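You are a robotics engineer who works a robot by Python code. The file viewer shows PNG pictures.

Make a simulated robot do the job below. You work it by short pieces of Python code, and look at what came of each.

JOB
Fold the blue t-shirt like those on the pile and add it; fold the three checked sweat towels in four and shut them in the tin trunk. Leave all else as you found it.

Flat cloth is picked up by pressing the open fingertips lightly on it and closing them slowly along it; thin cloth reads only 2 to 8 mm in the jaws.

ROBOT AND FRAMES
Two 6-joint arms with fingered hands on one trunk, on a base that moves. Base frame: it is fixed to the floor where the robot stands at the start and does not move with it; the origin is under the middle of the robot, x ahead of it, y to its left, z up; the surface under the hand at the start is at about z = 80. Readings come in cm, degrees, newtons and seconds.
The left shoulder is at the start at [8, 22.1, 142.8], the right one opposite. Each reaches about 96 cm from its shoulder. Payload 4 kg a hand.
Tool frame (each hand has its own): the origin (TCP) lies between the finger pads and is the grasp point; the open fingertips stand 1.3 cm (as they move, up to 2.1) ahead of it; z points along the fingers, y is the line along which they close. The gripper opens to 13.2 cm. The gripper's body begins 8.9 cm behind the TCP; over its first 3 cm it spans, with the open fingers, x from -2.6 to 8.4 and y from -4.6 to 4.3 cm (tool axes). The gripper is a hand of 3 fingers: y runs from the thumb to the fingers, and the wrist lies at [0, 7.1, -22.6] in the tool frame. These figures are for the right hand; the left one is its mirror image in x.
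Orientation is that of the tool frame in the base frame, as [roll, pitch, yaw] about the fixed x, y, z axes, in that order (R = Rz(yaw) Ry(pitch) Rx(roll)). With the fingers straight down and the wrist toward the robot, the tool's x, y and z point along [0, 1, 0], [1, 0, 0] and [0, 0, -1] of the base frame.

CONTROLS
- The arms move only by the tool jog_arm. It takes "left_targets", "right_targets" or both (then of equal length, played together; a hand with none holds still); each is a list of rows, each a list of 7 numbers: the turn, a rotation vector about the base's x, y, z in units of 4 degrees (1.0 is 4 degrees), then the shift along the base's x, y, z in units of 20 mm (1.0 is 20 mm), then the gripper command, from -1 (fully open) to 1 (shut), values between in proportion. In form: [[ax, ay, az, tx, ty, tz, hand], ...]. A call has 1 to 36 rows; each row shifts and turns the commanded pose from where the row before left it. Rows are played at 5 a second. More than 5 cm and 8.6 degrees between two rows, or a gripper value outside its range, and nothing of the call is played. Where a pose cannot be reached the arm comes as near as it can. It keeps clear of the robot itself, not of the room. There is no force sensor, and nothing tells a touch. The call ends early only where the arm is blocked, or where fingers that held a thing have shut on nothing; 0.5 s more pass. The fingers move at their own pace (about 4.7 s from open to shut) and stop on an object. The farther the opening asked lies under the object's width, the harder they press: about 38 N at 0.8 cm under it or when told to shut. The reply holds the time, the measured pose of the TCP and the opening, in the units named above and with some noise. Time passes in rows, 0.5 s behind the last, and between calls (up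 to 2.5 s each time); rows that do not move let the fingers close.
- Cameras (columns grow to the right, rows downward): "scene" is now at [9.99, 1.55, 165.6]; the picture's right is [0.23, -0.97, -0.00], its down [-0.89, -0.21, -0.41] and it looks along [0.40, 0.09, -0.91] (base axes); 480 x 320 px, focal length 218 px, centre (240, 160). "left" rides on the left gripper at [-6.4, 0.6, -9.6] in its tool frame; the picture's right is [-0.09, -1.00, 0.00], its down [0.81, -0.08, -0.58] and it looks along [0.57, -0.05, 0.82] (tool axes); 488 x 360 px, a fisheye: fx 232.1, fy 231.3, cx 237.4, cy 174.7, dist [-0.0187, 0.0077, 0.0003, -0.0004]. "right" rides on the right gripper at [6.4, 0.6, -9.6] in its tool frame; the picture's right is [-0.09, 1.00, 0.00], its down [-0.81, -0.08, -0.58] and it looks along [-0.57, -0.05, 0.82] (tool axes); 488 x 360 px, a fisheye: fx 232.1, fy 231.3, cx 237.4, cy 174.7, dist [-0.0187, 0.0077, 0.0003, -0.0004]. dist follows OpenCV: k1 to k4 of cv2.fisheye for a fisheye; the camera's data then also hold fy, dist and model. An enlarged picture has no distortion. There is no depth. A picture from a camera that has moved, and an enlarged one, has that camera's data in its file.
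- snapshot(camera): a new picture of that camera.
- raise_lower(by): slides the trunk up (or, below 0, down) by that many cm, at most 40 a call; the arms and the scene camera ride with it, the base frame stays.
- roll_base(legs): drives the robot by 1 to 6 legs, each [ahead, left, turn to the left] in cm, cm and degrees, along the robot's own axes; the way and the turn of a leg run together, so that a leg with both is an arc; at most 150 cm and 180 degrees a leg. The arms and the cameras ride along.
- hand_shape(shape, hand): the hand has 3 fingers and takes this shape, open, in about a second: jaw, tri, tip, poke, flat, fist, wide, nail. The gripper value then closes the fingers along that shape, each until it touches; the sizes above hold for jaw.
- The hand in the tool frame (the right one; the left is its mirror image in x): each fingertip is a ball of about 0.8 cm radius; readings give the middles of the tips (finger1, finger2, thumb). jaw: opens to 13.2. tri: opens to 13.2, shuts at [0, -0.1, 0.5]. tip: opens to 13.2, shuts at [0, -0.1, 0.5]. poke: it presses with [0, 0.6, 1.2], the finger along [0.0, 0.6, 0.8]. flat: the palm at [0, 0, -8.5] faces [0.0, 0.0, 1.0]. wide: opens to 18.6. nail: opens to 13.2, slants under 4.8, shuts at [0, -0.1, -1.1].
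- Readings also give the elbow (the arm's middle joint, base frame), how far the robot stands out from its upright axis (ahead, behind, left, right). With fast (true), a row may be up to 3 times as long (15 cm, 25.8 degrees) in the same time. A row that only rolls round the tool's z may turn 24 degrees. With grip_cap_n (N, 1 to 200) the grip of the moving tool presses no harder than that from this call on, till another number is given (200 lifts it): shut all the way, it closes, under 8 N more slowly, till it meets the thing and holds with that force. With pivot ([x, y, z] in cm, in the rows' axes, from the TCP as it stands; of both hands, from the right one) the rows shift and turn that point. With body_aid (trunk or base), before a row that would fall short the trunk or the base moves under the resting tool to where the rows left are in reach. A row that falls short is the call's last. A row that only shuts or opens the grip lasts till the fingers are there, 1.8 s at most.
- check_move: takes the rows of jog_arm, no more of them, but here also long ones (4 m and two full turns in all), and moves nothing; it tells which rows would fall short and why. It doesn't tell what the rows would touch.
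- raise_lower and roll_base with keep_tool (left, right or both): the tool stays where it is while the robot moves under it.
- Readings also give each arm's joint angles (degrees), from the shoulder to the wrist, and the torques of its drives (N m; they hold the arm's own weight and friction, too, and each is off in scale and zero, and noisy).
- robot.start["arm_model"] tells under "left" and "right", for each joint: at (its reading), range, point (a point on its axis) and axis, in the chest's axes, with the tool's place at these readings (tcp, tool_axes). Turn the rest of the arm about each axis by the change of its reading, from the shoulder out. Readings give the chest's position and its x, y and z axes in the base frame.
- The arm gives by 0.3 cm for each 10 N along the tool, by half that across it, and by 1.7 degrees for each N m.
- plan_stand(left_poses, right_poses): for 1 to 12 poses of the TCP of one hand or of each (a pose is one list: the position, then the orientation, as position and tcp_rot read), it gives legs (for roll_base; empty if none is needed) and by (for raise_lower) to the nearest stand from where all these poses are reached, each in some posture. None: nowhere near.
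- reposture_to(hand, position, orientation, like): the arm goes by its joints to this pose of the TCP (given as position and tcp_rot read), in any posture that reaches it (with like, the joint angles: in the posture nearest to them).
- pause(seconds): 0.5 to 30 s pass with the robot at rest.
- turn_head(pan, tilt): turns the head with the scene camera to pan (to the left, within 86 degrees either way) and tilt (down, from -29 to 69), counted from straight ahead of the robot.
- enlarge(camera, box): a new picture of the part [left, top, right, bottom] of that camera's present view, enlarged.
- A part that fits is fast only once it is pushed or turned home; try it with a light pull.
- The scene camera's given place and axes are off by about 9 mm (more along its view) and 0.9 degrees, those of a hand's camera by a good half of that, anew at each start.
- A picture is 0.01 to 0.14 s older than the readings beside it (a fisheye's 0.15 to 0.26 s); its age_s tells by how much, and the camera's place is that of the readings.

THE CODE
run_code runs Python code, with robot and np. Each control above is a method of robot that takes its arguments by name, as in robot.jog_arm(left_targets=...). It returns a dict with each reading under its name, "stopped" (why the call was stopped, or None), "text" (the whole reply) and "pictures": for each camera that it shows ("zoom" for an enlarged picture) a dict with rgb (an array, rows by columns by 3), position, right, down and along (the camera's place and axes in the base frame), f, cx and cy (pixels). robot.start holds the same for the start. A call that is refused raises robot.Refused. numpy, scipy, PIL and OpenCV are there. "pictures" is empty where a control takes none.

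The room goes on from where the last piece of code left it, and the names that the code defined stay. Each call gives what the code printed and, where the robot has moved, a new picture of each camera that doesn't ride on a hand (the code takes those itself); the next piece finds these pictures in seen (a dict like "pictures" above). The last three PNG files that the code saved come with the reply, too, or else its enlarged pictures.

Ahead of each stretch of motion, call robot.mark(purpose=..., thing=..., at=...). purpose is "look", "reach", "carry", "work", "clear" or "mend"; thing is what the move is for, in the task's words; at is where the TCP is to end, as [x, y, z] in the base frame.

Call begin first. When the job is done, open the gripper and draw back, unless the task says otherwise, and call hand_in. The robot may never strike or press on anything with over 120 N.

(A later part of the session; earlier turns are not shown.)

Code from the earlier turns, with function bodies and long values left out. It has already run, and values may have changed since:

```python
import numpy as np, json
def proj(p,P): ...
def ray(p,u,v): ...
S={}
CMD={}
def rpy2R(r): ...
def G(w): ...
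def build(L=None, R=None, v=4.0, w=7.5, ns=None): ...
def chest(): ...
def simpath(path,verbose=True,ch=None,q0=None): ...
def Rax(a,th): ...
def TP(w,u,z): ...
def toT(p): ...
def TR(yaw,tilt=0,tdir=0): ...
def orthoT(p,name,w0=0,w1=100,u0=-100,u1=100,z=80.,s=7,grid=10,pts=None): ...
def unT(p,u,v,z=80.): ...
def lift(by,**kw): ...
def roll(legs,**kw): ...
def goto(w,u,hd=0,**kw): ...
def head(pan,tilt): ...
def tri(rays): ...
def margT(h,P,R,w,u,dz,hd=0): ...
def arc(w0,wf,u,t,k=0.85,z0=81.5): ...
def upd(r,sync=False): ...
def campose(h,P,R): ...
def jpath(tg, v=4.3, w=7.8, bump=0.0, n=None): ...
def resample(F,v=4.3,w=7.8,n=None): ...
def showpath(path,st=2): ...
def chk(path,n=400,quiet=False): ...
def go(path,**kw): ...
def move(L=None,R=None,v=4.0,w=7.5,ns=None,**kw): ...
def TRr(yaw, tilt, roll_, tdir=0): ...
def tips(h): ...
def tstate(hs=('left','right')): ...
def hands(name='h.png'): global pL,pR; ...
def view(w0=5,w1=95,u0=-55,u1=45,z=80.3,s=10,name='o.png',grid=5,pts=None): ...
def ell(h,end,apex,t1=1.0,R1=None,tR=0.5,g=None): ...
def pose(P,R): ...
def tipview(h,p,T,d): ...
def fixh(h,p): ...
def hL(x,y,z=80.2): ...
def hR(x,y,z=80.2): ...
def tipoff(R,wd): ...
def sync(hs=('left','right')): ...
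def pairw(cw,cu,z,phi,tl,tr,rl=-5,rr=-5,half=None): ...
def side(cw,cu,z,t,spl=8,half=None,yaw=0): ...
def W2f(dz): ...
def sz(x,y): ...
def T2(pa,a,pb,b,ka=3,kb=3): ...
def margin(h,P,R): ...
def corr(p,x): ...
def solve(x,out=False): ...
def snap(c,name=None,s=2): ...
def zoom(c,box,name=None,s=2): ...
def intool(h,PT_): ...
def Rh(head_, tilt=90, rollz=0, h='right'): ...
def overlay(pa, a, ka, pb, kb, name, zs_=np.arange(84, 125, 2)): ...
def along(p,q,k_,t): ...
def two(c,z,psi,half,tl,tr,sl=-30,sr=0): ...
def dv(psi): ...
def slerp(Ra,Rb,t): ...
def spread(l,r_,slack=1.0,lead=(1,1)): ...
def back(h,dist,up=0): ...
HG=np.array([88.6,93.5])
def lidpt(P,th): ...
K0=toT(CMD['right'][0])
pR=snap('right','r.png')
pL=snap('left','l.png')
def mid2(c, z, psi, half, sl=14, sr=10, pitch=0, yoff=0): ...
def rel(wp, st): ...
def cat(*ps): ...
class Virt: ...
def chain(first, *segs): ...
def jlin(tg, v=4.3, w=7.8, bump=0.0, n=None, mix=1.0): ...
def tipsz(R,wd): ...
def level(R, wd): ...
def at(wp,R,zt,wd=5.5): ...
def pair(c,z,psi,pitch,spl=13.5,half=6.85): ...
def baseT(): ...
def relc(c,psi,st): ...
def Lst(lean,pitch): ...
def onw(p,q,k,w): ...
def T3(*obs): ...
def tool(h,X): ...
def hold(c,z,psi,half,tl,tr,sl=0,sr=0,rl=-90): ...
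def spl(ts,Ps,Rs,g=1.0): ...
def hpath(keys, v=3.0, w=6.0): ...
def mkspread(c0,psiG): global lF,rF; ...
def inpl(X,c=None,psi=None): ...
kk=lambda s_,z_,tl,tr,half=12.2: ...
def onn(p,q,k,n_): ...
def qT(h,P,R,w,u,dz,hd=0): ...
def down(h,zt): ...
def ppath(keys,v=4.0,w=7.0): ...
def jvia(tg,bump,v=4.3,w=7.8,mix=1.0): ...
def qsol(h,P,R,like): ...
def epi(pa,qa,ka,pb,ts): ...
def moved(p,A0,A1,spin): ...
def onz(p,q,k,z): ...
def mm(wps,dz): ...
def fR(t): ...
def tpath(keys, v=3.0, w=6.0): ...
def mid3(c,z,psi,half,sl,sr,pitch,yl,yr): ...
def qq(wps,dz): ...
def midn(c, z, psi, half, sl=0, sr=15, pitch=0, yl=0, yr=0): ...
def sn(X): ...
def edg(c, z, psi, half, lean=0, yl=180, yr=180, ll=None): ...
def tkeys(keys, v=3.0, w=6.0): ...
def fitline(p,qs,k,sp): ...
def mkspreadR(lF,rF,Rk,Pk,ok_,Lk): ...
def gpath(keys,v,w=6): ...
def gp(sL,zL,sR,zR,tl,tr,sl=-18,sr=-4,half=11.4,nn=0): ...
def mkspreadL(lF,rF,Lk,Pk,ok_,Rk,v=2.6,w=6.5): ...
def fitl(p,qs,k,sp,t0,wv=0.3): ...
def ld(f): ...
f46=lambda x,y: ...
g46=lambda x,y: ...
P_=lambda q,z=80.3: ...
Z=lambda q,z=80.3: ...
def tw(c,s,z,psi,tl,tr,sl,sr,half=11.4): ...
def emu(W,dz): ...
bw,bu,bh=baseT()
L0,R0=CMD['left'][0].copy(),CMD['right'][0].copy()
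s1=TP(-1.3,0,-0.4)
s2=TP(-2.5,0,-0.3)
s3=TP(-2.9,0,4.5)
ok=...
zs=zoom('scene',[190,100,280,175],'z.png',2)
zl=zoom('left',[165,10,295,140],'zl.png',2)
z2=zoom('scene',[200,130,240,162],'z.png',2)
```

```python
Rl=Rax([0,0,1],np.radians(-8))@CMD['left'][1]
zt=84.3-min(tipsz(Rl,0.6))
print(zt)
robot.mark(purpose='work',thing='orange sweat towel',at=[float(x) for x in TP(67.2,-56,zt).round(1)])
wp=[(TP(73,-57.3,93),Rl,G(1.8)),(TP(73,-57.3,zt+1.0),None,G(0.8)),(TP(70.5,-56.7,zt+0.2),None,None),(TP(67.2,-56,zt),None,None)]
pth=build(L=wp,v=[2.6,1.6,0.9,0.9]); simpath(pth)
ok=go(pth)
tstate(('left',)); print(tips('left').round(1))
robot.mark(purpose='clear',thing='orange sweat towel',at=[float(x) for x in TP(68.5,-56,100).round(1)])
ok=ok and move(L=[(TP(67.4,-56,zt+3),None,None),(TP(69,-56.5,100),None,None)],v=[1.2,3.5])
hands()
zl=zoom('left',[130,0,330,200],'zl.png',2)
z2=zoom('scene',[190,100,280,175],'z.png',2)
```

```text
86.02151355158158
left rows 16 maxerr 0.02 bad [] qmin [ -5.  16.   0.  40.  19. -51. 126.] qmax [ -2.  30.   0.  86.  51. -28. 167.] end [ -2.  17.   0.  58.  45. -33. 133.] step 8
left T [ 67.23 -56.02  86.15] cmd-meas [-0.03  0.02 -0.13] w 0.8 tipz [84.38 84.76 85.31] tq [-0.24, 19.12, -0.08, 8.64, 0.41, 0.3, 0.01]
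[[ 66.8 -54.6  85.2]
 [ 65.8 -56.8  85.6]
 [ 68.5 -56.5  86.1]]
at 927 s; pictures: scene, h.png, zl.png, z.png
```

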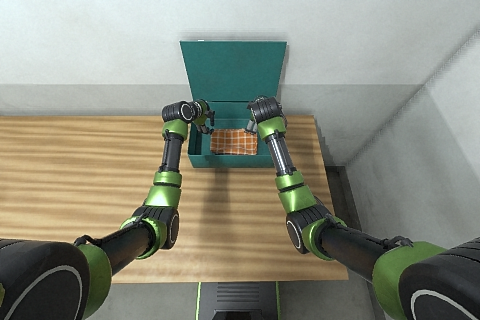

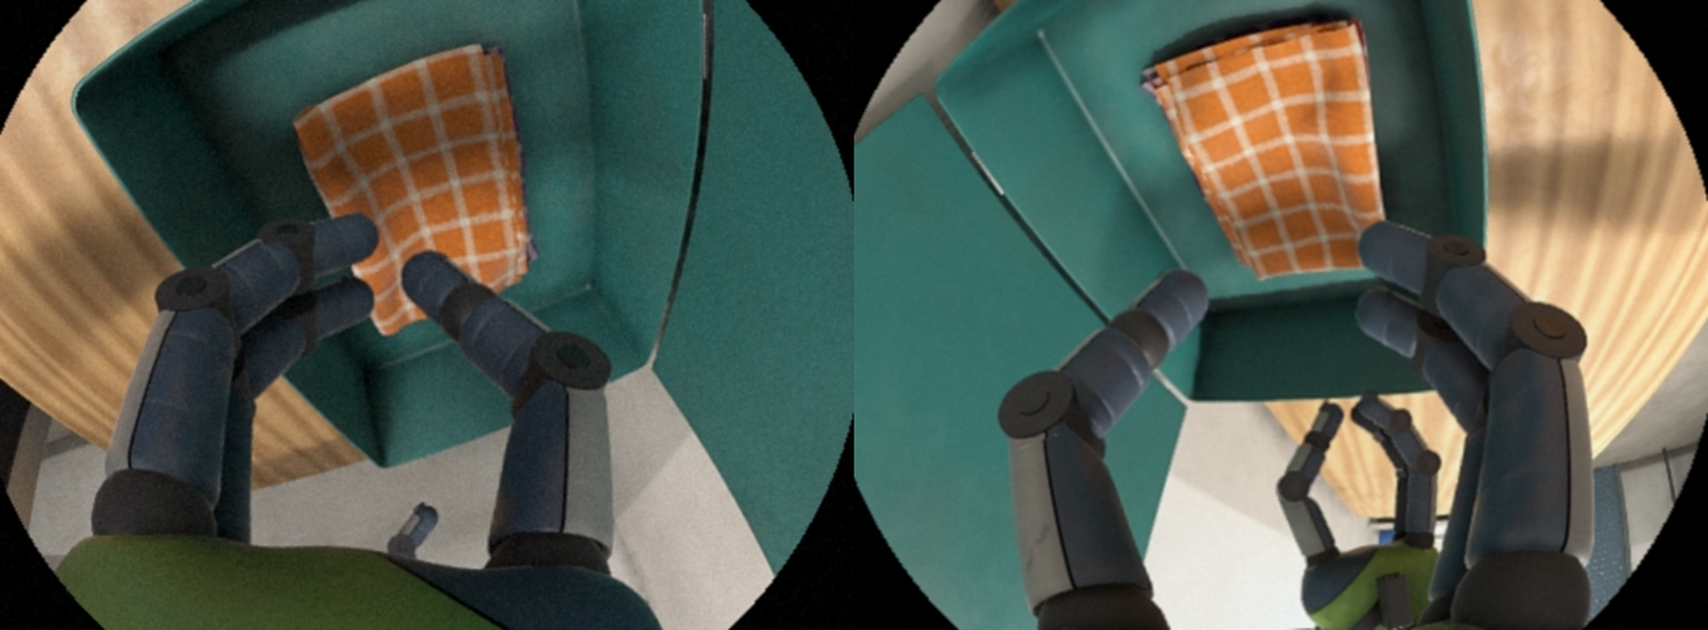

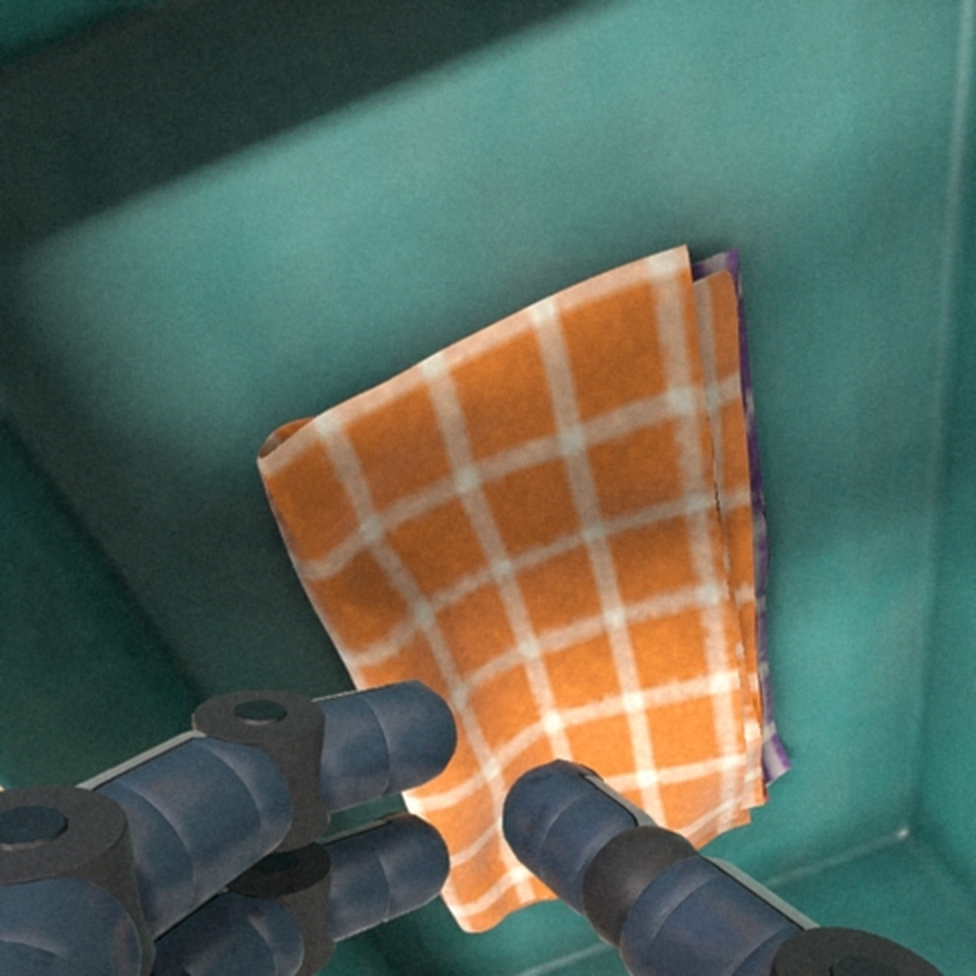

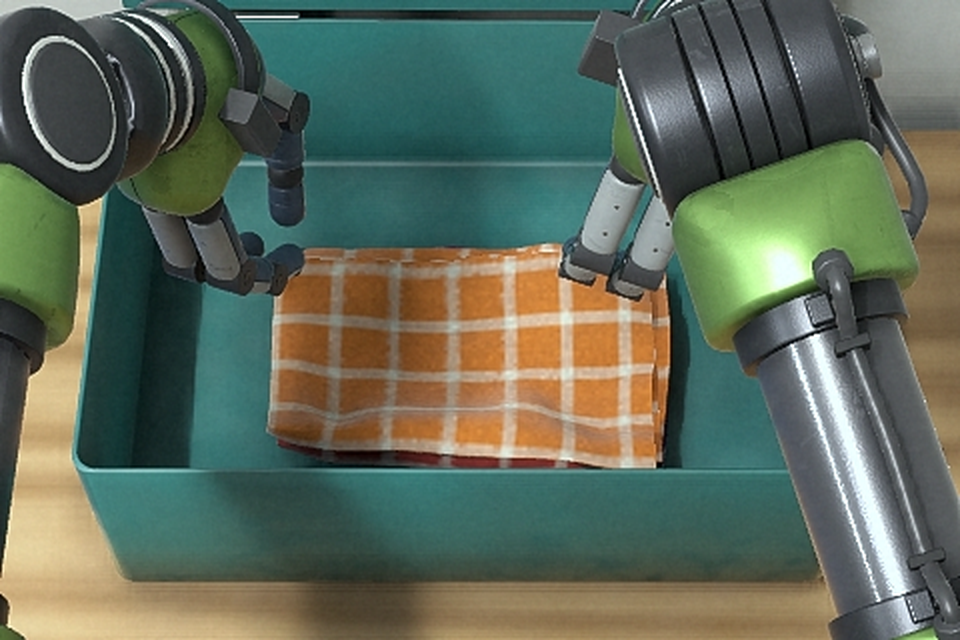

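```python
tstate()
p=snap('scene','s.png',3)
print(S['left_joint angles'],S['right_joint angles'])
am=robot.start['arm_model']
for h in ('left','right'):
    print(h,[ (j.get('range') if isinstance(j,dict) else j) for j in (am[h]['joints'] if 'joints' in am[h] else am[h].values())])
```

```text
left T [ 68.96 -56.57 100.03] cmd-meas [ 0.04  0.07 -0.03] w 0.8 tipz [98.26 98.64 99.19] tq [-0.89, 21.15, -1.39, 7.99, 0.34, 0.44, 0.14]
right T [ 67.99 -73.18 103.79] cmd-meas [-0.03 -0.06 -0.08] w 4.37 tipz [101.83 102.3  103.13] tq [-1.02, 21.83, -0.08, 9.38, -0.04, 0.23, -0.17]
[-2.5, 15.8, 0.0, 84.5, 28.2, -52.2, 155.4] [-18.0, 16.8, 0.0, 90.2, -16.1, -58.5, -142.0]
left [[-0.06, 36.53, 0.0, 61.41, -0.01, -109.13, -0.02], [[-107.0, 107.0], [-66.0, 124.0], [0.0, 0.0], [2.0, 147.0], [-164.0, 164.0], [-115.0, 115.0], [-172.0, 172.0]], [[7.4, 22.04, 10.41], [7.44, 22.04, 0.05], [14.17, 22.04, -8.96], [32.92, 22.02, -27.73], [44.29, 22.01, -29.93], [67.31, 21.98, -26.63], [65.98, 21.99, -33.5]], [[-0.0039, -0.0003, 1.0], [-0.0011, -1.0, -0.0003], [0.0, 0.0, 0.0], [-0.0011, -1.0, -0.0003], [-0.9899, 0.0011, -0.1419], [-0.0011, -1.0, -0.0004], [0.1905, -0.0006, 0.9817]], [False, False, False, False, False, False, False], [72.07, 21.99, -49.79], [[0.0013, 1.0, 0.0003], [0.8744, -0.0013, 0.4851], [0.4851, -0.0003, -0.8744]]]
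right [[-8.41, 59.56, 0.0, 16.41, 5.97, -115.43, 9.07], [[-107.0, 107.0], [-66.0, 124.0], [0.0, 0.0], [2.0, 147.0], [-164.0, 164.0], [-115.0, 115.0], [-172.0, 172.0]], [[7.4, -22.13, 10.4], [7.44, -22.13, 0.04], [17.06, -20.7, -5.62], [41.39, -17.11, -15.56], [51.0, -15.69, -21.85], [73.35, -12.39, -27.4], [68.88, -12.38, -32.79]], [[0.0039, 0.0003, -1.0], [0.1463, -0.9892, 0.0003], [0.0, 0.0, 0.0], [0.1463, -0.9892, 0.0003], [0.9607, 0.142, -0.2386], [0.1209, -0.9875, -0.1008], [-0.6382, 0.0004, -0.7698]], [False, False, False, False, False, False, False], [66.41, -12.38, -50.0], [[0.0004, 1.0, 0.0002], [1.0, -0.0004, 0.0059], [0.0059, 0.0002, -1.0]]]
at 927 s; pictures: s.png
```

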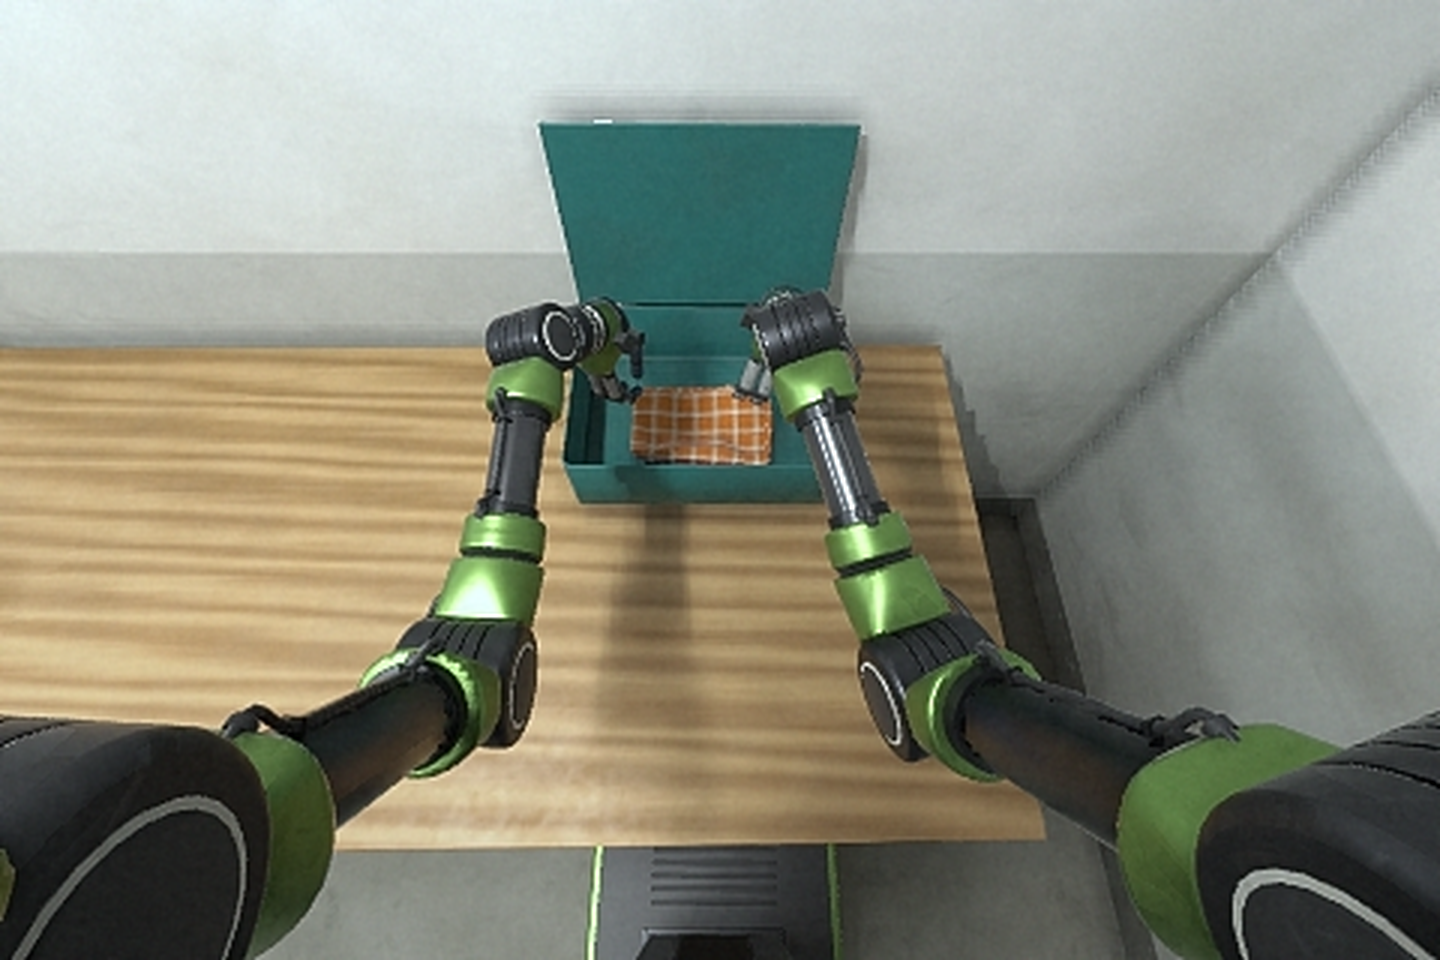

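```python
z1=zoom('scene',[170,28,300,115],'z1.png',2)
print(z1['rgb'].shape)
for th in (90,95,100):
    print(th,[ (proj(z1,lidpt([59.0,u,93.6],th))*2).round().tolist() for u in (-46.3,-86)])
print([ (proj(z1,TP(88.6,u,93.5))*2).round().tolist() for u in (-46.3,-86)])
print(toT(z1['position']))
print(S.keys())
```

```text
(320, 480, 3)
90 [[75.0, 125.0], [864.0, 133.0]]
95 [[82.0, 95.0], [858.0, 103.0]]
100 [[90.0, 70.0], [852.0, 79.0]]
[[178.0, 542.0], [774.0, 547.0]]
[ 13.36147143 -67.84504912 174.72507393]
dict_keys(['stopped', 'time_s', 'left_position', 'left_tcp_rot', 'left_gripper_width', 'left_shape', 'left_fingertips', 'left_joint angles', 'left_joint torques', 'left_elbow', 'right_position', 'right_tcp_rot', 'right_gripper_width', 'right_shape', 'right_fingertips', 'right_joint angles', 'right_joint torques', 'right_elbow', 'trunk travel left (down, up)', 'robot x, y, heading', 'stands out', 'chest position', 'chest axes', 'head pan, tilt', 'arm_model', 'right hand out of reach, approached as far as the arm can', "left joints allow a turn about the tool's z of", "right joints allow a turn about the tool's z of", 'stopped in row 1 (right hand)', 'stopped in row 2 (right hand)', 'stopped in row 5 (right hand)', 'stopped in row 19 (left hand)'])
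at 927 s; pictures: z1.png
```

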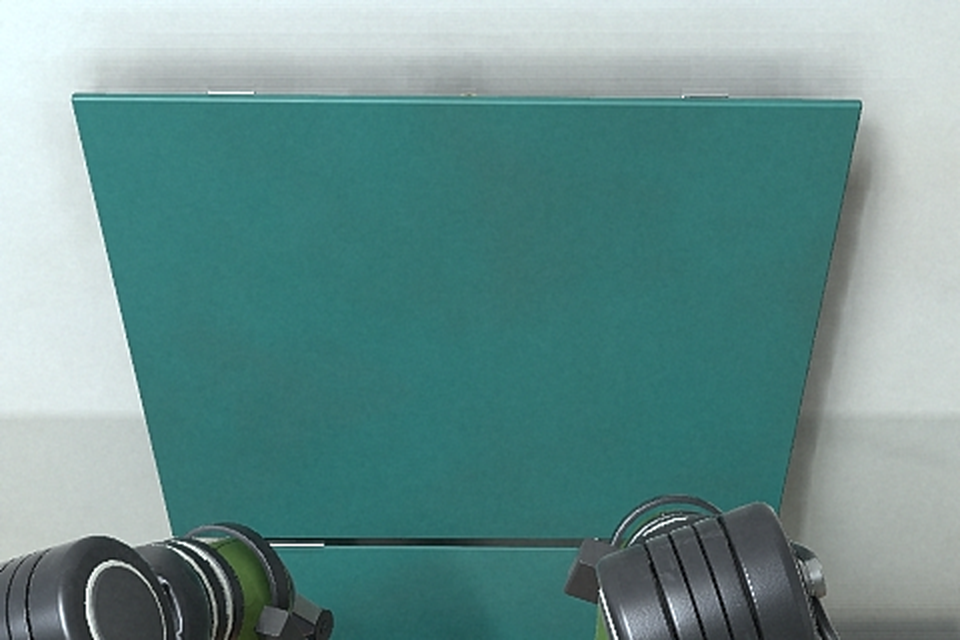

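```python
dz=S['chest position'][2]-142.8; print(dz,bw,bu,bh,S['stands out'],S['trunk travel left (down, up)'])
E=toT(lidpt([59,-51,93.6],95)); print(E)
for t in (35,40,45,50,55,60):
    for d in (10,5,0):
        P=TP(E[0]-0.6,-51,E[2]-2.2)
        print(t,d,round(margT('left',P,TR(0,t,0),bw,bu,d,bh)),qT('left',P,TR(0,t,0),bw,bu,d,bh))
for th,t in ((80,50),(60,55),(40,62),(20,70),(15,70)):
    P=lidpt([61.2,-51,92.6],th)
    print(th,toT(P).round(1),[ (d,round(margT('left',P,TR(0,t,0),bw,bu,d,bh)),qT('left',P,TR(0,t,0),bw,bu,d,bh)) for d in (10,5)])
for th,t in ((20,-4),(0,14)):
    P=lidpt(K0,th); print('R',th,toT(P).round(1),[(d,round(margT('right',P,TR(-90,t,0),bw,bu,d,bh)),qT('right',P,TR(-90,t,0),bw,bu,d,bh)) for d in (10,5)])
print(S['left_fingertips'],S['right_fingertips'],S['left_shape'],S['right_shape'])
```

```text
9.98999999999998 2.058550131655613 -68.47523326981413 -0.29999999999999893 [72.0, 29.0, 30.0, 31.0] [-78.1, 5.9]
[ 91.27942946 -51.         122.97864749]
35 10 -99 None
35 5 -99 None
35 0 -99 None
40 10 -99 None
40 5 10 [ -3.  74.   0.  24.   0. -98.   4.]
40 0 11 [  -3.   77.    0.   27.    0. -104.    4.]
45 10 20 [ -3.  64.   0.  36.  -0. -95.   4.]
45 5 14 [  -3.   66.    0.   40.   -0. -101.    4.]
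45 0 9 [  -3.   69.    0.   42.   -0. -106.    4.]
50 10 21 [ -4.  58.   0.  46.  -1. -94.   4.]
50 5 15 [  -4.   60.    0.   50.   -1. -100.    4.]
50 0 10 [  -4.   63.    0.   51.   -1. -105.    4.]
55 10 24 [ -4.  53.   0.  53.  -1. -91.   4.]
55 5 17 [ -4.  56.   0.  57.  -1. -98.   4.]
55 0 12 [  -4.   59.    0.   59.   -1. -103.    4.]
60 10 27 [ -4.  49.   0.  59.  -1. -88.   4.]
60 5 21 [ -4.  52.   0.  62.  -1. -94.   4.]
60 0 15 [  -4.   55.    0.   64.   -1. -100.    4.]
80 [ 83.  -51.  120.3] [(10, 7, array([  -4.,   42.,    0.,   75.,   -1., -108.,    4.])), (5, 1, array([  -4.,   46.,    0.,   78.,   -1., -114.,    4.]))]
60 [ 74.1 -51.  116.8] [(10, 7, array([  -5.,   24.,    0.,   98.,   -1., -108.,    5.])), (5, 0, array([  -5.,   28.,    0.,  102.,   -1., -115.,    4.]))]
40 [ 67.  -51.  110.4] [(10, 21, array([ -6.,   6.,   0., 109.,  -2., -94.,   6.])), (5, 13, array([  -6.,    9.,    0.,  114.,   -2., -102.,    5.]))]
20 [ 62.5 -51.  102. ] [(10, 42, array([ -7.,  -7.,   0., 105.,  -4., -69.,   8.])), (5, 34, array([ -7.,  -6.,   0., 113.,  -4., -77.,   8.]))]
15 [ 61.9 -51.   99.7] [(10, 45, array([ -8.,  -8.,   0., 102.,  -4., -65.,   9.])), (5, 37, array([ -8.,  -7.,   0., 110.,  -4., -73.,   8.]))]
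R 20 [ 64.3 -66.  104.5] [(10, 25, array([-18.,  34.,   0.,  67.,  39., -90., 113.])), (5, 19, array([-18.,  35.,   0.,  73.,  39., -96., 118.]))]
R 0 [ 62.  -66.   95.5] [(10, 45, array([-21.,  18.,   0.,  77.,  35., -70., 101.])), (5, 38, array([-21.,  18.,   0.,  84.,  34., -77., 105.]))]
[[-1.22, 1.18, 0.53], [1.16, 1.16, 0.49], [-0.05, -1.32, 0.37]] [[1.13, 3.05, 0.42], [-1.16, 3.07, 0.5], [0.03, -3.14, 0.37]] jaw jaw
at 927 s; pictures: none, as the robot has not moved
```

```python
UL=-51.0
def Ru(th): # rotation of the lid about the hinge, base axes
    return Rax(TP(0,1,0),np.radians(th))
print(toT(Ru(20)@TP(-1,0,0)).round(2))  # front edge should rise
RK=lambda th: Ru(th)@TR(166,0,0)
for th in (18,0):
    P=lidpt(K0,th); print('R',th,toT(P).round(1),round(margT('right',P,RK(th),bw,bu,10,bh)),qT('right',P,RK(th),bw,bu,10,bh))
PW=TP(54,-73,112); RW=RK(8)
print(qT('right',PW,RW,bw,bu,10,bh))
PL0=TP(87.3,UL,124.4); RL0=TR(0,45,0)
pa=jlin({'left':(PL0,RL0,G(4.0)),'right':(PW,RW,G(4.4))},mix=0.3)
simpath(pa); showpath(pa); print(chk(pa))
# outline points of the hands along the way
def outl(h,P,R):
    s=-1 if h=='left' else 1
    pts=[[s*x,y,z] for x in(-2.8,8.4) for y in(-4.6,4.6) for z in(-8.9,-13)]+[[0,y,1.3] for y in(-3.8,3.8)]+[[0,y,-4] for y in(-5.8,5.8)]+[[0,7.1,-22.6]]
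    return np.array([toT(P+R@np.array(p)) for p in pts])
for a,b in zip(pa['left'],pa['right']):
    A=outl('left',a[0],a[1]); B=outl('right',b[0],b[1])
    print('maxw %.1f minz %.1f wristL'%(A[:,0].max(),A[:,2].min()),A[-1].round(),'wristR',B[-1].round(),'d %.1f'%np.linalg.norm(A[:,None]-B[None],axis=2).min())
```

```text
[-0.94  0.    0.34]
R 18 [ 63.9 -66.  103.7] 30 [ -26.   38.    0.   61.  -17.  -84. -142.]
R 0 [ 62.  -66.   95.5] 42 [ -31.   22.    0.   71.  -30.  -66. -130.]
[ -26.   17.    0.  109.  -22. -100. -150.]
left rows 22 maxerr 0.00 bad [] qmin [  -5.   18.    0.   57.   -0. -108.    4.] qmax [ -3.  56.   0.  82.  27. -54. 149.] end [  -4.   56.    0.   57.   -0. -108.    4.] step 8
right rows 22 maxerr 0.01 bad [] qmin [ -26.   17.    0.   90.  -22. -100. -150.] qmax [ -18.   17.    0.  109.  -16.  -60. -142.] end [ -26.   17.    0.  109.  -22. -100. -150.] step 2
left [[71, -55, 101], [72, -53, 103], [74, -52, 104], [77, -50, 107], [79, -49, 109], [81, -49, 112], [83, -49, 114], [85, -49, 117], [86, -50, 120], [87, -50, 122], [87, -51, 124]]
right [[67, -73, 104], [66, -73, 105], [65, -73, 106], [64, -73, 106], [62, -73, 107], [61, -73, 108], [60, -73, 109], [58, -73, 109], [57, -73, 110], [56, -73, 111], [54, -73, 112]]
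every row is in reach
True
maxw 76.3 minz 98.4 wristL [ 60. -49. 121.] wristR [ 56. -76. 125.] d 14.8
maxw 77.4 minz 99.1 wristL [ 61. -49. 122.] wristR [ 56. -76. 125.] d 14.3
maxw 78.5 minz 100.0 wristL [ 62. -50. 123.] wristR [ 56. -75. 126.] d 13.8
maxw 79.5 minz 101.0 wristL [ 63. -50. 124.] wristR [ 56. -75. 126.] d 13.4
maxw 80.4 minz 102.2 wristL [ 63. -51. 125.] wristR [ 55. -75. 127.] d 13.2
maxw 81.1 minz 103.1 wristL [ 64. -51. 126.] wristR [ 55. -75. 127.] d 13.1
maxw 81.8 minz 104.0 wristL [ 65. -51. 127.] wristR [ 55. -74. 128.] d 13.2
maxw 82.3 minz 104.9 wristL [ 66. -51. 128.] wristR [ 55. -74. 128.] d 13.4
maxw 82.8 minz 105.9 wristL [ 67. -52. 129.] wristR [ 54. -74. 129.] d 13.8
maxw 83.0 minz 106.9 wristL [ 67. -52. 130.] wristR [ 54. -74. 129.] d 14.2
maxw 83.2 minz 107.9 wristL [ 68. -52. 131.] wristR [ 54. -73. 130.] d 14.8
maxw 83.2 minz 109.0 wristL [ 69. -52. 132.] wristR [ 54. -73. 130.] d 15.6
maxw 84.0 minz 110.1 wristL [ 70. -52. 133.] wristR [ 53. -73. 131.] d 16.4
maxw 84.6 minz 111.3 wristL [ 70. -52. 134.] wristR [ 53. -73. 131.] d 17.4
maxw 85.6 minz 112.4 wristL [ 71. -52. 135.] wristR [ 53. -73. 132.] d 18.5
maxw 86.8 minz 113.6 wristL [ 72. -52. 137.] wristR [ 52. -72. 132.] d 18.4
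maxw 87.9 minz 114.7 wristL [ 72. -52. 138.] wristR [ 52. -72. 133.] d 18.2
maxw 88.8 minz 115.9 wristL [ 73. -52. 139.] wristR [ 52. -72. 133.] d 18.2
maxw 89.6 minz 117.1 wristL [ 74. -52. 141.] wristR [ 51. -72. 134.] d 18.2
maxw 90.2 minz 118.3 wristL [ 75. -51. 142.] wristR [ 51. -72. 134.] d 18.4
maxw 90.7 minz 119.5 wristL [ 76. -51. 144.] wristR [ 51. -71. 135.] d 18.8
maxw 90.9 minz 120.8 wristL [ 76. -51. 145.] wristR [ 50. -71. 135.] d 19.4
at 927 s; pictures: scene
```

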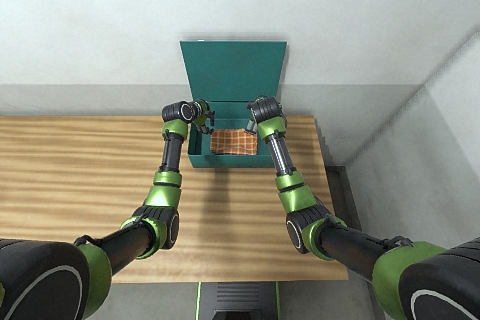

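```python
PL0=TP(86.9,UL,124.6)
pa=jlin({'left':(PL0,RL0,G(4.0)),'right':(PW,RW,G(4.4))},mix=0.3)
robot.mark(purpose='reach',thing='lid of the tin trunk',at=[float(x) for x in TP(90.6,UL,119.9)])
print(go(pa)); tstate(); print(tips('left').round(1))
z1=zoom('scene',[160,10,260,80],'z1.png',2)
hands()
pts=np.array([lidpt([59,u,93.6],95) for u in(-46.1,-48,-51,-54,-57)])
print((proj(pL,pts)*1.75).round())
```

```text
True
left T [ 86.91 -51.05 124.63] cmd-meas [-0.01  0.05 -0.03] w 3.8 tipz [125.34 125.42 121.43] tq [-0.56, 33.49, -0.75, 6.41, 0.14, 0.23, 0.13]
right T [ 53.99 -72.95 112.09] cmd-meas [ 0.01 -0.05 -0.09] w 4.37 tipz [111.31 111.16 110.51] tq [-0.32, 20.66, -0.4, 7.88, -0.16, 0.08, -0.11]
[[ 89.2 -52.3 126.1]
 [ 89.3 -49.9 126.2]
 [ 85.2 -51.1 122.2]]
[[344. 318.]
 [344. 284.]
 [344. 222.]
 [346. 152.]
 [350.  76.]]
at 932 s; pictures: scene, z1.png, h.png
```

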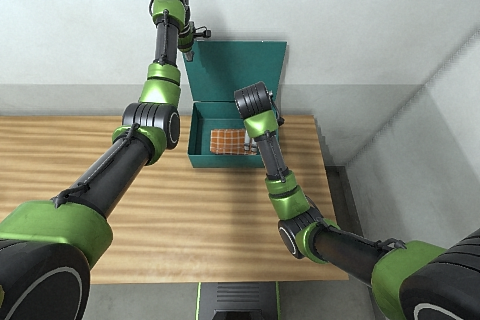

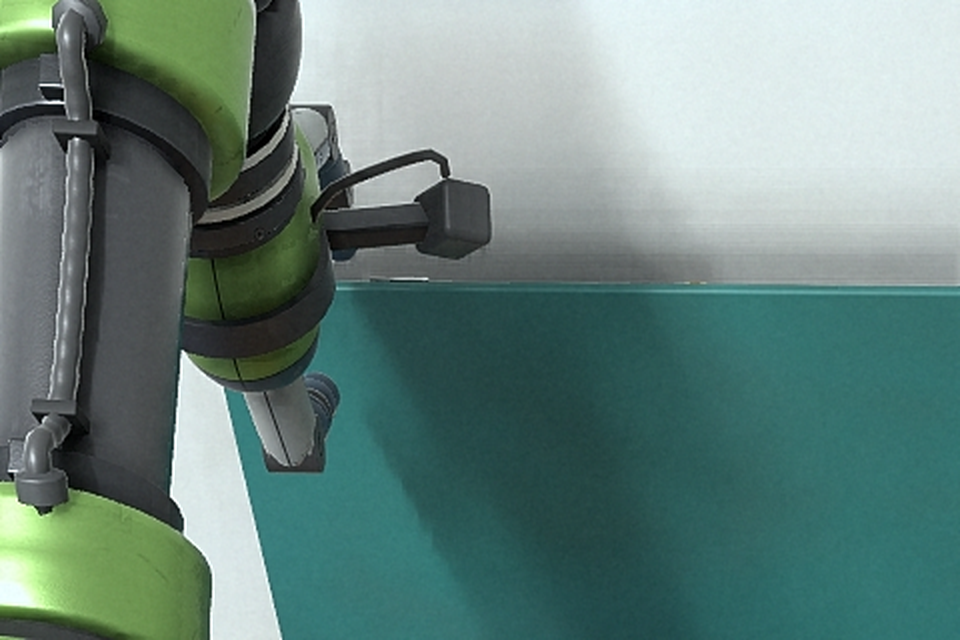

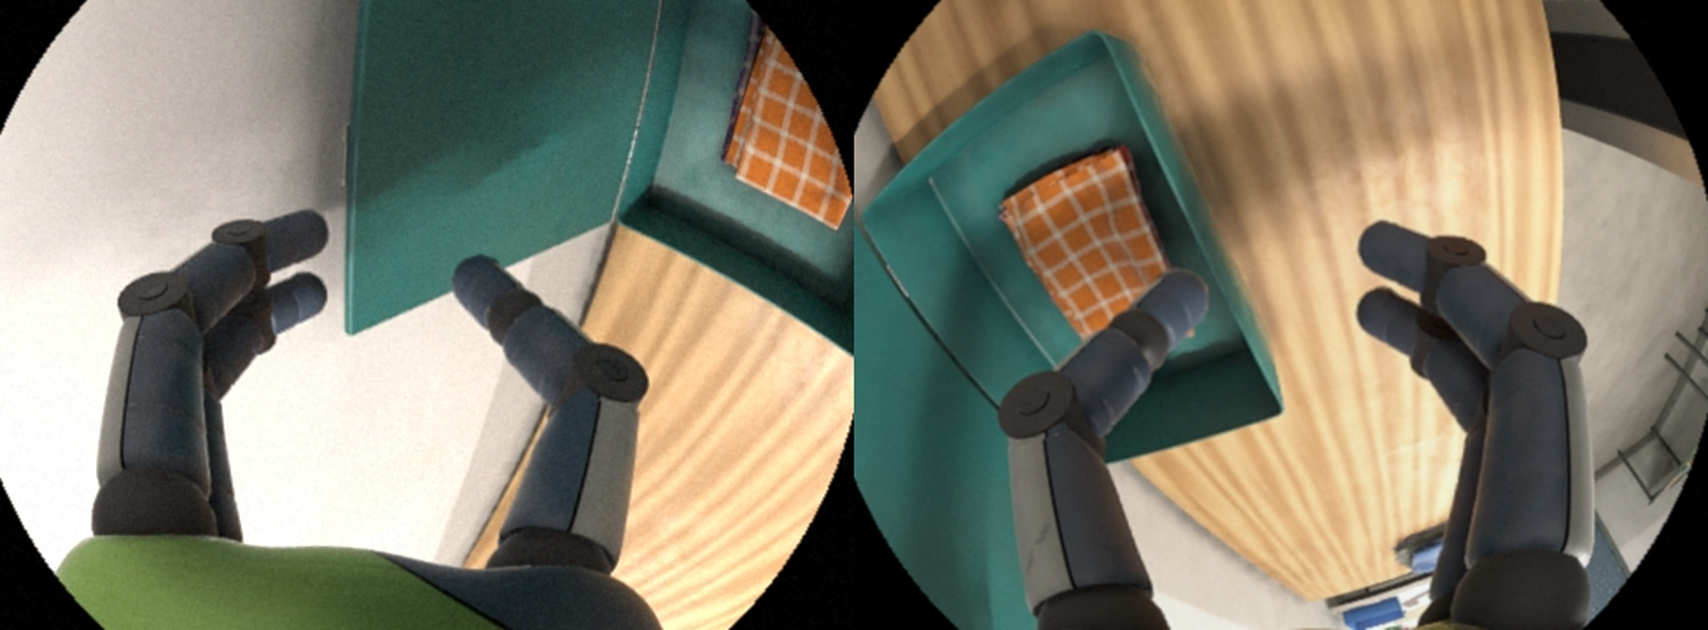

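```python
ps=snap('scene')
g=ps['rgb'].astype(float).mean(2)
for c in (120,130,310,330):
    col=g[70:100,c-4:c+5].mean(1); d=-np.diff(col); i=d.argmax(); r=70.5+(np.arange(i-1,i+2)*d[i-1:i+2]).sum()/d[i-1:i+2].sum()
    o=toT(ps['position']); dd=toT(ray(ps,c,r)); 
    for q in ((527,270),(500,360),(470,460),(448,540)):
        o2=toT(pL['position']); d2=toT(ray(pL,(q[0]+.5)/1.75-.5,(q[1]+.5)/1.75-.5))
        A=np.array([[dd[0],-d2[0]],[dd[2],-d2[2]]]); s=np.linalg.solve(A,[o2[0]-o[0],o2[2]-o[2]])
        print(c,round(r,1),(o+dd*s[0])[[0,2]].round(1),end=' | ')
    print()
Pm=np.array(S['left_position']); Rm=rpy2R(S['left_tcp_rot'])
def ontool(q,x):
    o=Rm.T@(pL['position']-Pm); d=Rm.T@ray(pL,(q[0]+.5)/1.75-.5,(q[1]+.5)/1.75-.5); return o+d*(x-o[0])/d[0]
for n,q,x in (('tip',(303,233),-1.2),('dist',(238,232),-2.1),('mid',(152,293),-2.2),('midout',(119,300),-2.2),('thumbtip',(478,280),0),('tmid',(612,370),-1.0)):
    v=ontool(q,x); print(n,v.round(1),'rel T',toT(Rm@v).round(1))
print(T3((pL,(348,334),1.75),(ps,proj(ps,lidpt([59,-46.1,93.6],95)),1)))
for q in ((346,332),(347,220),(352,60)): print(onz(pL,q,1.75,123.0).round(1))
```

```text
120 83.9 [93.6 99.7] | 120 83.9 [93.8 99.4] | 120 83.9 [ 93.1 100.2] | 120 83.9 [ 90.3 102.8] | 
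130 84.0 [93.6 99.7] | 130 84.0 [93.8 99.4] | 130 84.0 [ 93.1 100.1] | 130 84.0 [ 90.3 102.8] | 
310 84.0 [ 92.8 101.4] | 310 84.0 [ 93.  101.2] | 310 84.0 [ 92.3 101.8] | 310 84.0 [ 89.7 104.3] | 
330 84.0 [ 92.7 101.6] | 330 84.0 [ 93.  101.4] | 330 84.0 [ 92.2 102. ] | 330 84.0 [ 89.6 104.4] | 
tip [-1.2  2.7  0.4] rel T [ 2.2 -1.2  1.6]
dist [-2.1  4.  -1.6] rel T [ 1.7 -2.1  4. ]
mid [-2.2  4.9 -4.8] rel T [ 0.  -2.2  6.9]
midout [-2.2  5.6 -5.2] rel T [ 0.3 -2.2  7.6]
thumbtip [ 0.  -3.1  0.4] rel T [-1.9 -0.  -2.4]
tmid [-1.  -5.5 -4.8] rel T [-7.3 -1.  -0.5]
(array([ 89.9, -46.5, 123.9]), [0.04, 0.04])
[ 91.1 -45.4 123. ]
[ 91.1 -51.2 123. ]
[ 91.2 -57.6 123. ]
at 932 s; pictures: none, as the robot has not moved
```

```python
print(move(L=[(TP(88.9,UL,123.9),RL0,None),(TP(90.0,UL,122.9),None,None),(TP(90.3,UL,121.4),None,None),(TP(90.3,UL,120.0),None,None)],v=2.3))
tstate(['left']); print(tips('left').round(1))
hands()
```

```text
True
left T [ 90.32 -51.09 120.09] cmd-meas [-0.02  0.09 -0.09] w 3.8 tipz [120.8  120.88 116.89] tq [-0.83, 35.01, -0.69, 7.81, 0.11, 0.15, 0.07]
[[ 92.7 -52.3 121.6]
 [ 92.7 -49.9 121.7]
 [ 88.6 -51.1 117.7]]
at 934 s; pictures: scene, h.png
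```

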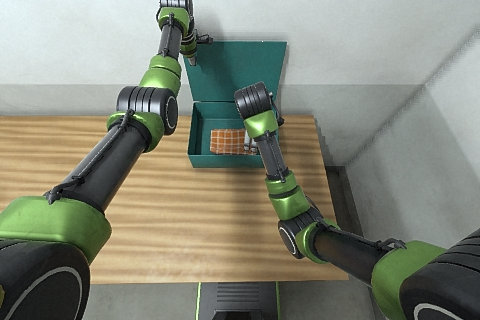

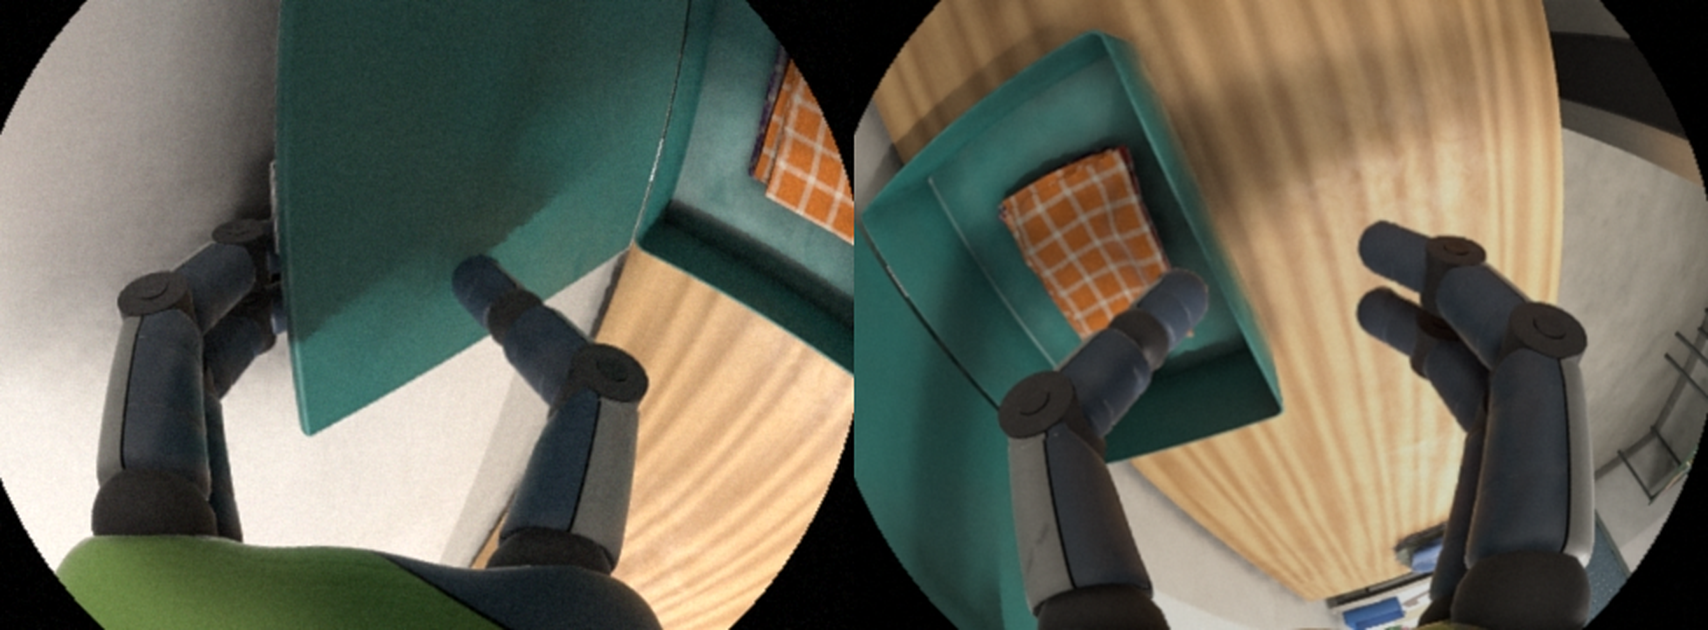

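```python
def tolid(P,th):
    T=toT(P); a=np.radians(th); v=np.array([T[0],T[2]])-HG
    return np.array([HG[0]+v[0]*np.cos(a)-v[1]*np.sin(a),T[1],HG[1]+v[0]*np.sin(a)+v[1]*np.cos(a)])
TH=np.array([94,92.3,90,87,83,78,72,65.5,59,52.5,46,39.5,33.5,28,23.5,20.3,18.5,18,18])
th0=tolid(CMD['left'][0]+RL0@np.array([0,-2.8,0.4]),95); print(th0.round(2))
pl=[];pr=[]
KP=lidpt(K0+[0,0,4.6],18)
for i,th in enumerate(TH):
    t=np.interp(th,[18,40,60,80,95],[70,66,60,51,45]); R=TR(0,t,0)
    o=np.interp(th,[87,95],[2.6,3.8])
    tp=[np.interp(th,[18,95],[63.4,th0[0]]),UL,np.interp(th,[85,95],[92.5,th0[2]])]
    P=lidpt(tp,th)-R@np.array([0,-(o/2+0.9),0.4])
    pl.append([P,R,G(o+0.2)])
    s=np.clip((i-11)/(len(TH)-1-11),0,1); s=s*s*(3-2*s)
    pr.append([PW+(KP-PW)*s+np.array([0,0,1.5*np.sin(np.pi*s)]),RK(8+10*s),G(4.6)])
pb={'left':pl,'right':pr}
simpath(pb); print(chk(pb))
for th,a,b in zip(TH,pl,pr):
    f=tolid(a[0]+a[1]@np.array([0,(13.2*(1-a[2])/2-0.2)/2+0.8,0.5]),th)
    A=outl('left',a[0],a[1]); B=outl('right',b[0],b[1])
    print(th,toT(a[0]).round(1),'finger in lid',f[[0,2]].round(1),'R in lid',tolid(b[0],th).round(1),'d %.1f'%np.linalg.norm(A[:,None]-B[None],axis=2).min())
```

```text
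[ 64.45 -51.    91.39]
left rows 19 maxerr 0.01 bad [] qmin [  -7.   -4.    0.   42.   -4. -104.    4.] qmax [ -3.  60.   0. 107.  -0. -70.   8.] end [ -7.  -4.   0. 103.  -4. -70.   8.] step 9
right rows 19 maxerr 0.01 bad [] qmin [ -26.   17.    0.   63.  -22. -101. -150.] qmax [ -26.   41.    0.  109.  -17.  -89. -144.] end [ -26.   41.    0.   63.  -17.  -89. -144.] step 10
every row is in reach
True
94.0 [ 89.9 -51.  120. ] finger in lid [60.4 95.1] R in lid [ 72.6 -73.   57.7] d 20.5
92.3 [ 89.3 -51.  119.9] finger in lid [60.7 95.1] R in lid [ 71.5 -73.   58.2] d 19.9
90.0 [ 88.4 -51.  119.8] finger in lid [61.  95.3] R in lid [ 70.1 -73.   58.9] d 19.1
87.0 [ 87.3 -51.  119.6] finger in lid [61.4 95.4] R in lid [ 68.3 -73.   59.9] d 18.2
83.0 [ 85.8 -51.  119.4] finger in lid [61.4 95.7] R in lid [ 66.  -73.   61.4] d 16.9
78.0 [ 83.6 -51.  119.1] finger in lid [61.5 95.9] R in lid [ 63.3 -73.   63.5] d 15.4
72.0 [ 81.  -51.  118.5] finger in lid [61.7 96. ] R in lid [ 60.3 -73.   66.3] d 14.0
65.5 [ 78.4 -51.  117.5] finger in lid [61.8 96.2] R in lid [ 57.4 -73.   69.7] d 12.9
59.0 [ 75.8 -51.  116.2] finger in lid [61.9 96.3] R in lid [ 54.9 -73.   73.4] d 12.2
52.5 [ 73.4 -51.  114.6] finger in lid [62.2 96.4] R in lid [ 52.9 -73.   77.3] d 12.4
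46.0 [ 71.2 -51.  112.8] finger in lid [62.4 96.6] R in lid [ 51.3 -73.   81.5] d 12.1
39.5 [ 69.3 -51.  110.7] finger in lid [62.6 96.7] R in lid [ 50.1 -73.   85.8] d 12.0
33.5 [ 67.7 -51.  108.6] finger in lid [62.9 96.7] R in lid [ 50.  -72.6  90.2] d 11.3
28.0 [ 66.4 -51.  106.6] finger in lid [63.2 96.8] R in lid [ 51.3 -71.6  94.7] d 10.4
23.5 [ 65.6 -51.  104.8] finger in lid [63.4 96.8] R in lid [ 53.6 -70.3  98.3] d 10.1
20.3 [ 65.  -51.  103.5] finger in lid [63.5 96.8] R in lid [ 56.5 -68.8 100.3] d 8.6
18.5 [ 64.8 -51.  102.7] finger in lid [63.6 96.8] R in lid [ 59.2 -67.4 100.8] d 7.2
18.0 [ 64.7 -51.  102.5] finger in lid [63.7 96.8] R in lid [ 61.2 -66.4 100.4] d 6.9
18.0 [ 64.7 -51.  102.5] finger in lid [63.7 96.8] R in lid [ 62.  -66.  100.1] d 7.0
at 934 s; pictures: scene
```

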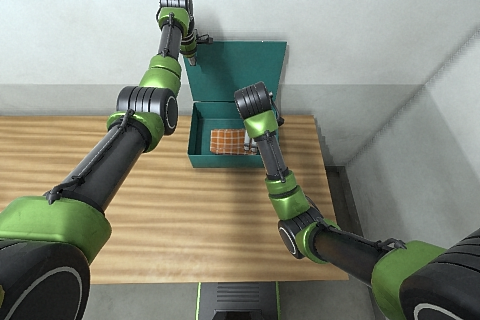

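```python
robot.mark(purpose='work',thing='lid of the tin trunk',at=[float(x) for x in pl[-1][0]])
print(go(pb)); tstate()
hands()
z1=zoom('scene',[170,90,290,180],'z1.png',2)
for th in (18,22):
    print(th,(proj(pR,np.array([lidpt([62,-66,96.6],th),lidpt([62,-66,93.8],th)]))*1.75+[854,0]).round().tolist(),(proj(z1,np.array([lidpt([59,-46.1,93.7],th),lidpt([59,-86.2,93.7],th),lidpt([62,-66,96.6],th)]))*2).round().tolist())
```

```text
True
left T [ 64.56 -51.03 102.57] cmd-meas [ 0.14  0.03 -0.03] w 2.81 tipz [103.65 103.66  99.53] tq [0.01, 13.91, -0.1, 9.12, -0.1, 1.22, 0.05]
right T [ 65.28 -65.97 108.09] cmd-meas [ 0.04 -0.07 -0.03] w 4.56 tipz [107.83 107.65 105.95] tq [-0.34, 30.64, -0.86, 9.26, -0.27, 0.03, -0.16]
18 [[1278.0, 241.0], [1277.0, 213.0]] [[140.0, 351.0], [868.0, 355.0], [503.0, 278.0]]
22 [[1271.0, 268.0], [1275.0, 231.0]] [[134.0, 320.0], [874.0, 325.0], [503.0, 247.0]]
at 939 s; pictures: scene, h.png, z1.png
```

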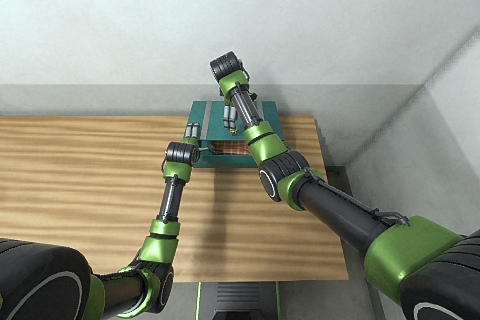

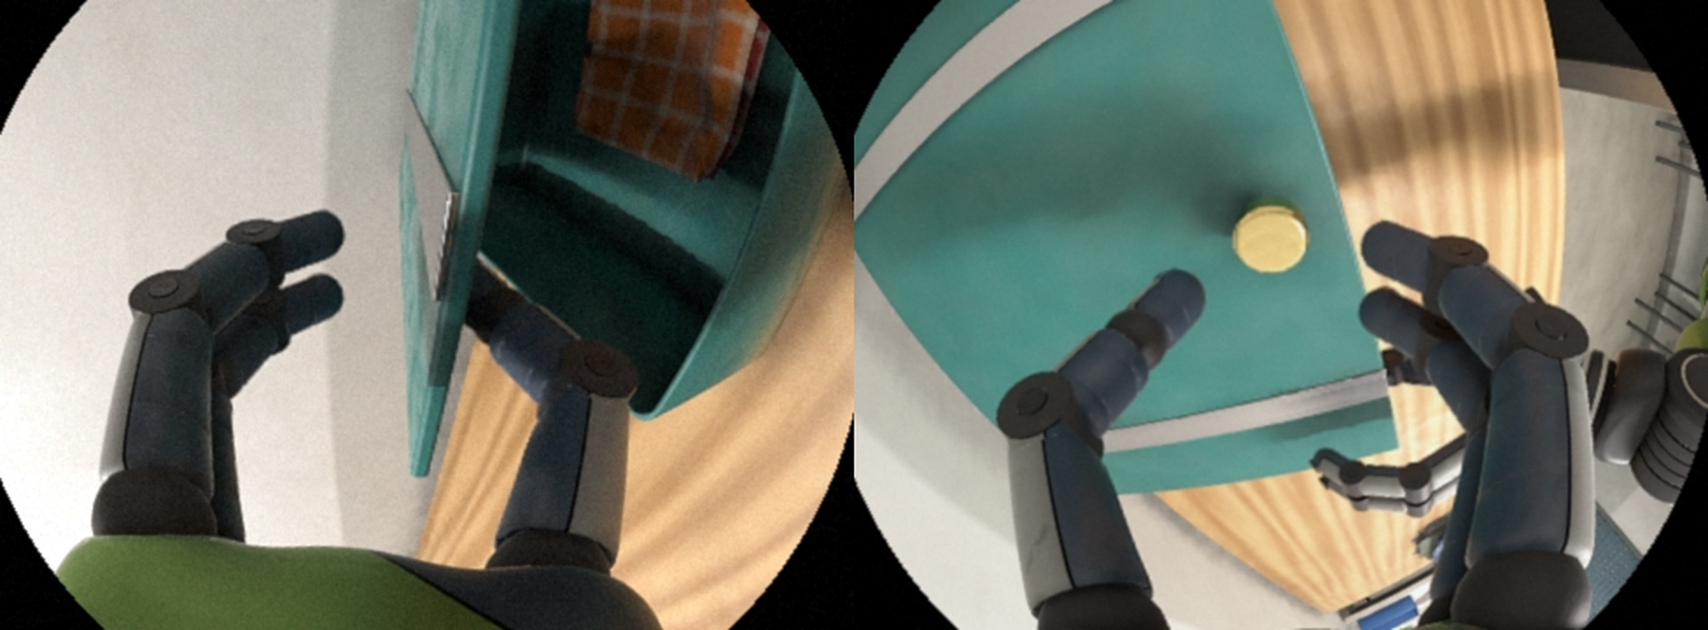

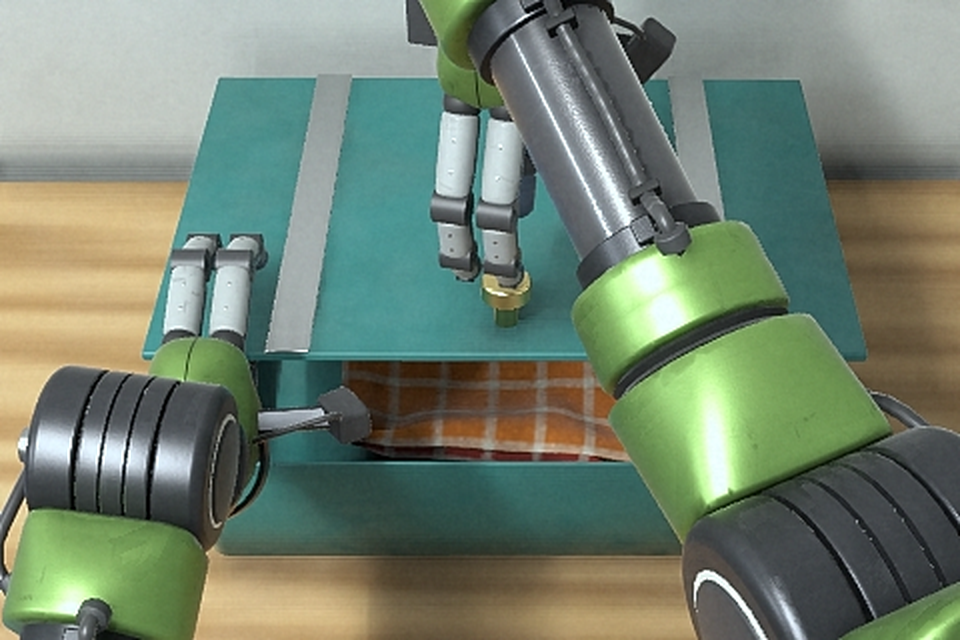

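```python
X,e=T3((pR,(1270-854,240),1.75),(z1,(507,284),2)); print(X,e,tolid(TP(*X),17.7).round(2))
o=tolid(pR['position'],17.7); d=tolid(pR['position']+ray(pR,(416+.5)/1.75-.5,(240+.5)/1.75-.5),17.7)-o
print((o+d*(96.6-o[2])/d[2]).round(2))
for q in ((416-36,240),(416+37,240)):
    d=tolid(pR['position']+ray(pR,(q[0]+.5)/1.75-.5,(q[1]+.5)/1.75-.5),17.7)-o; print((o+d*(96.6-o[2])/d[2]).round(2))
print(tolid(TP(*tips('left')[2]),17.7))
```

```text
[ 64.4 -66.1 104.1] [0.14, 0.14] [ 62.32 -66.1   96.24]
[ 62.3  -66.09  96.6 ]
[ 63.57 -66.54  96.6 ]
[ 61.   -65.64  96.6 ]
[ 63.24293648 -51.06285903  92.57451241]
at 939 s; pictures: none, as the robot has not moved
```

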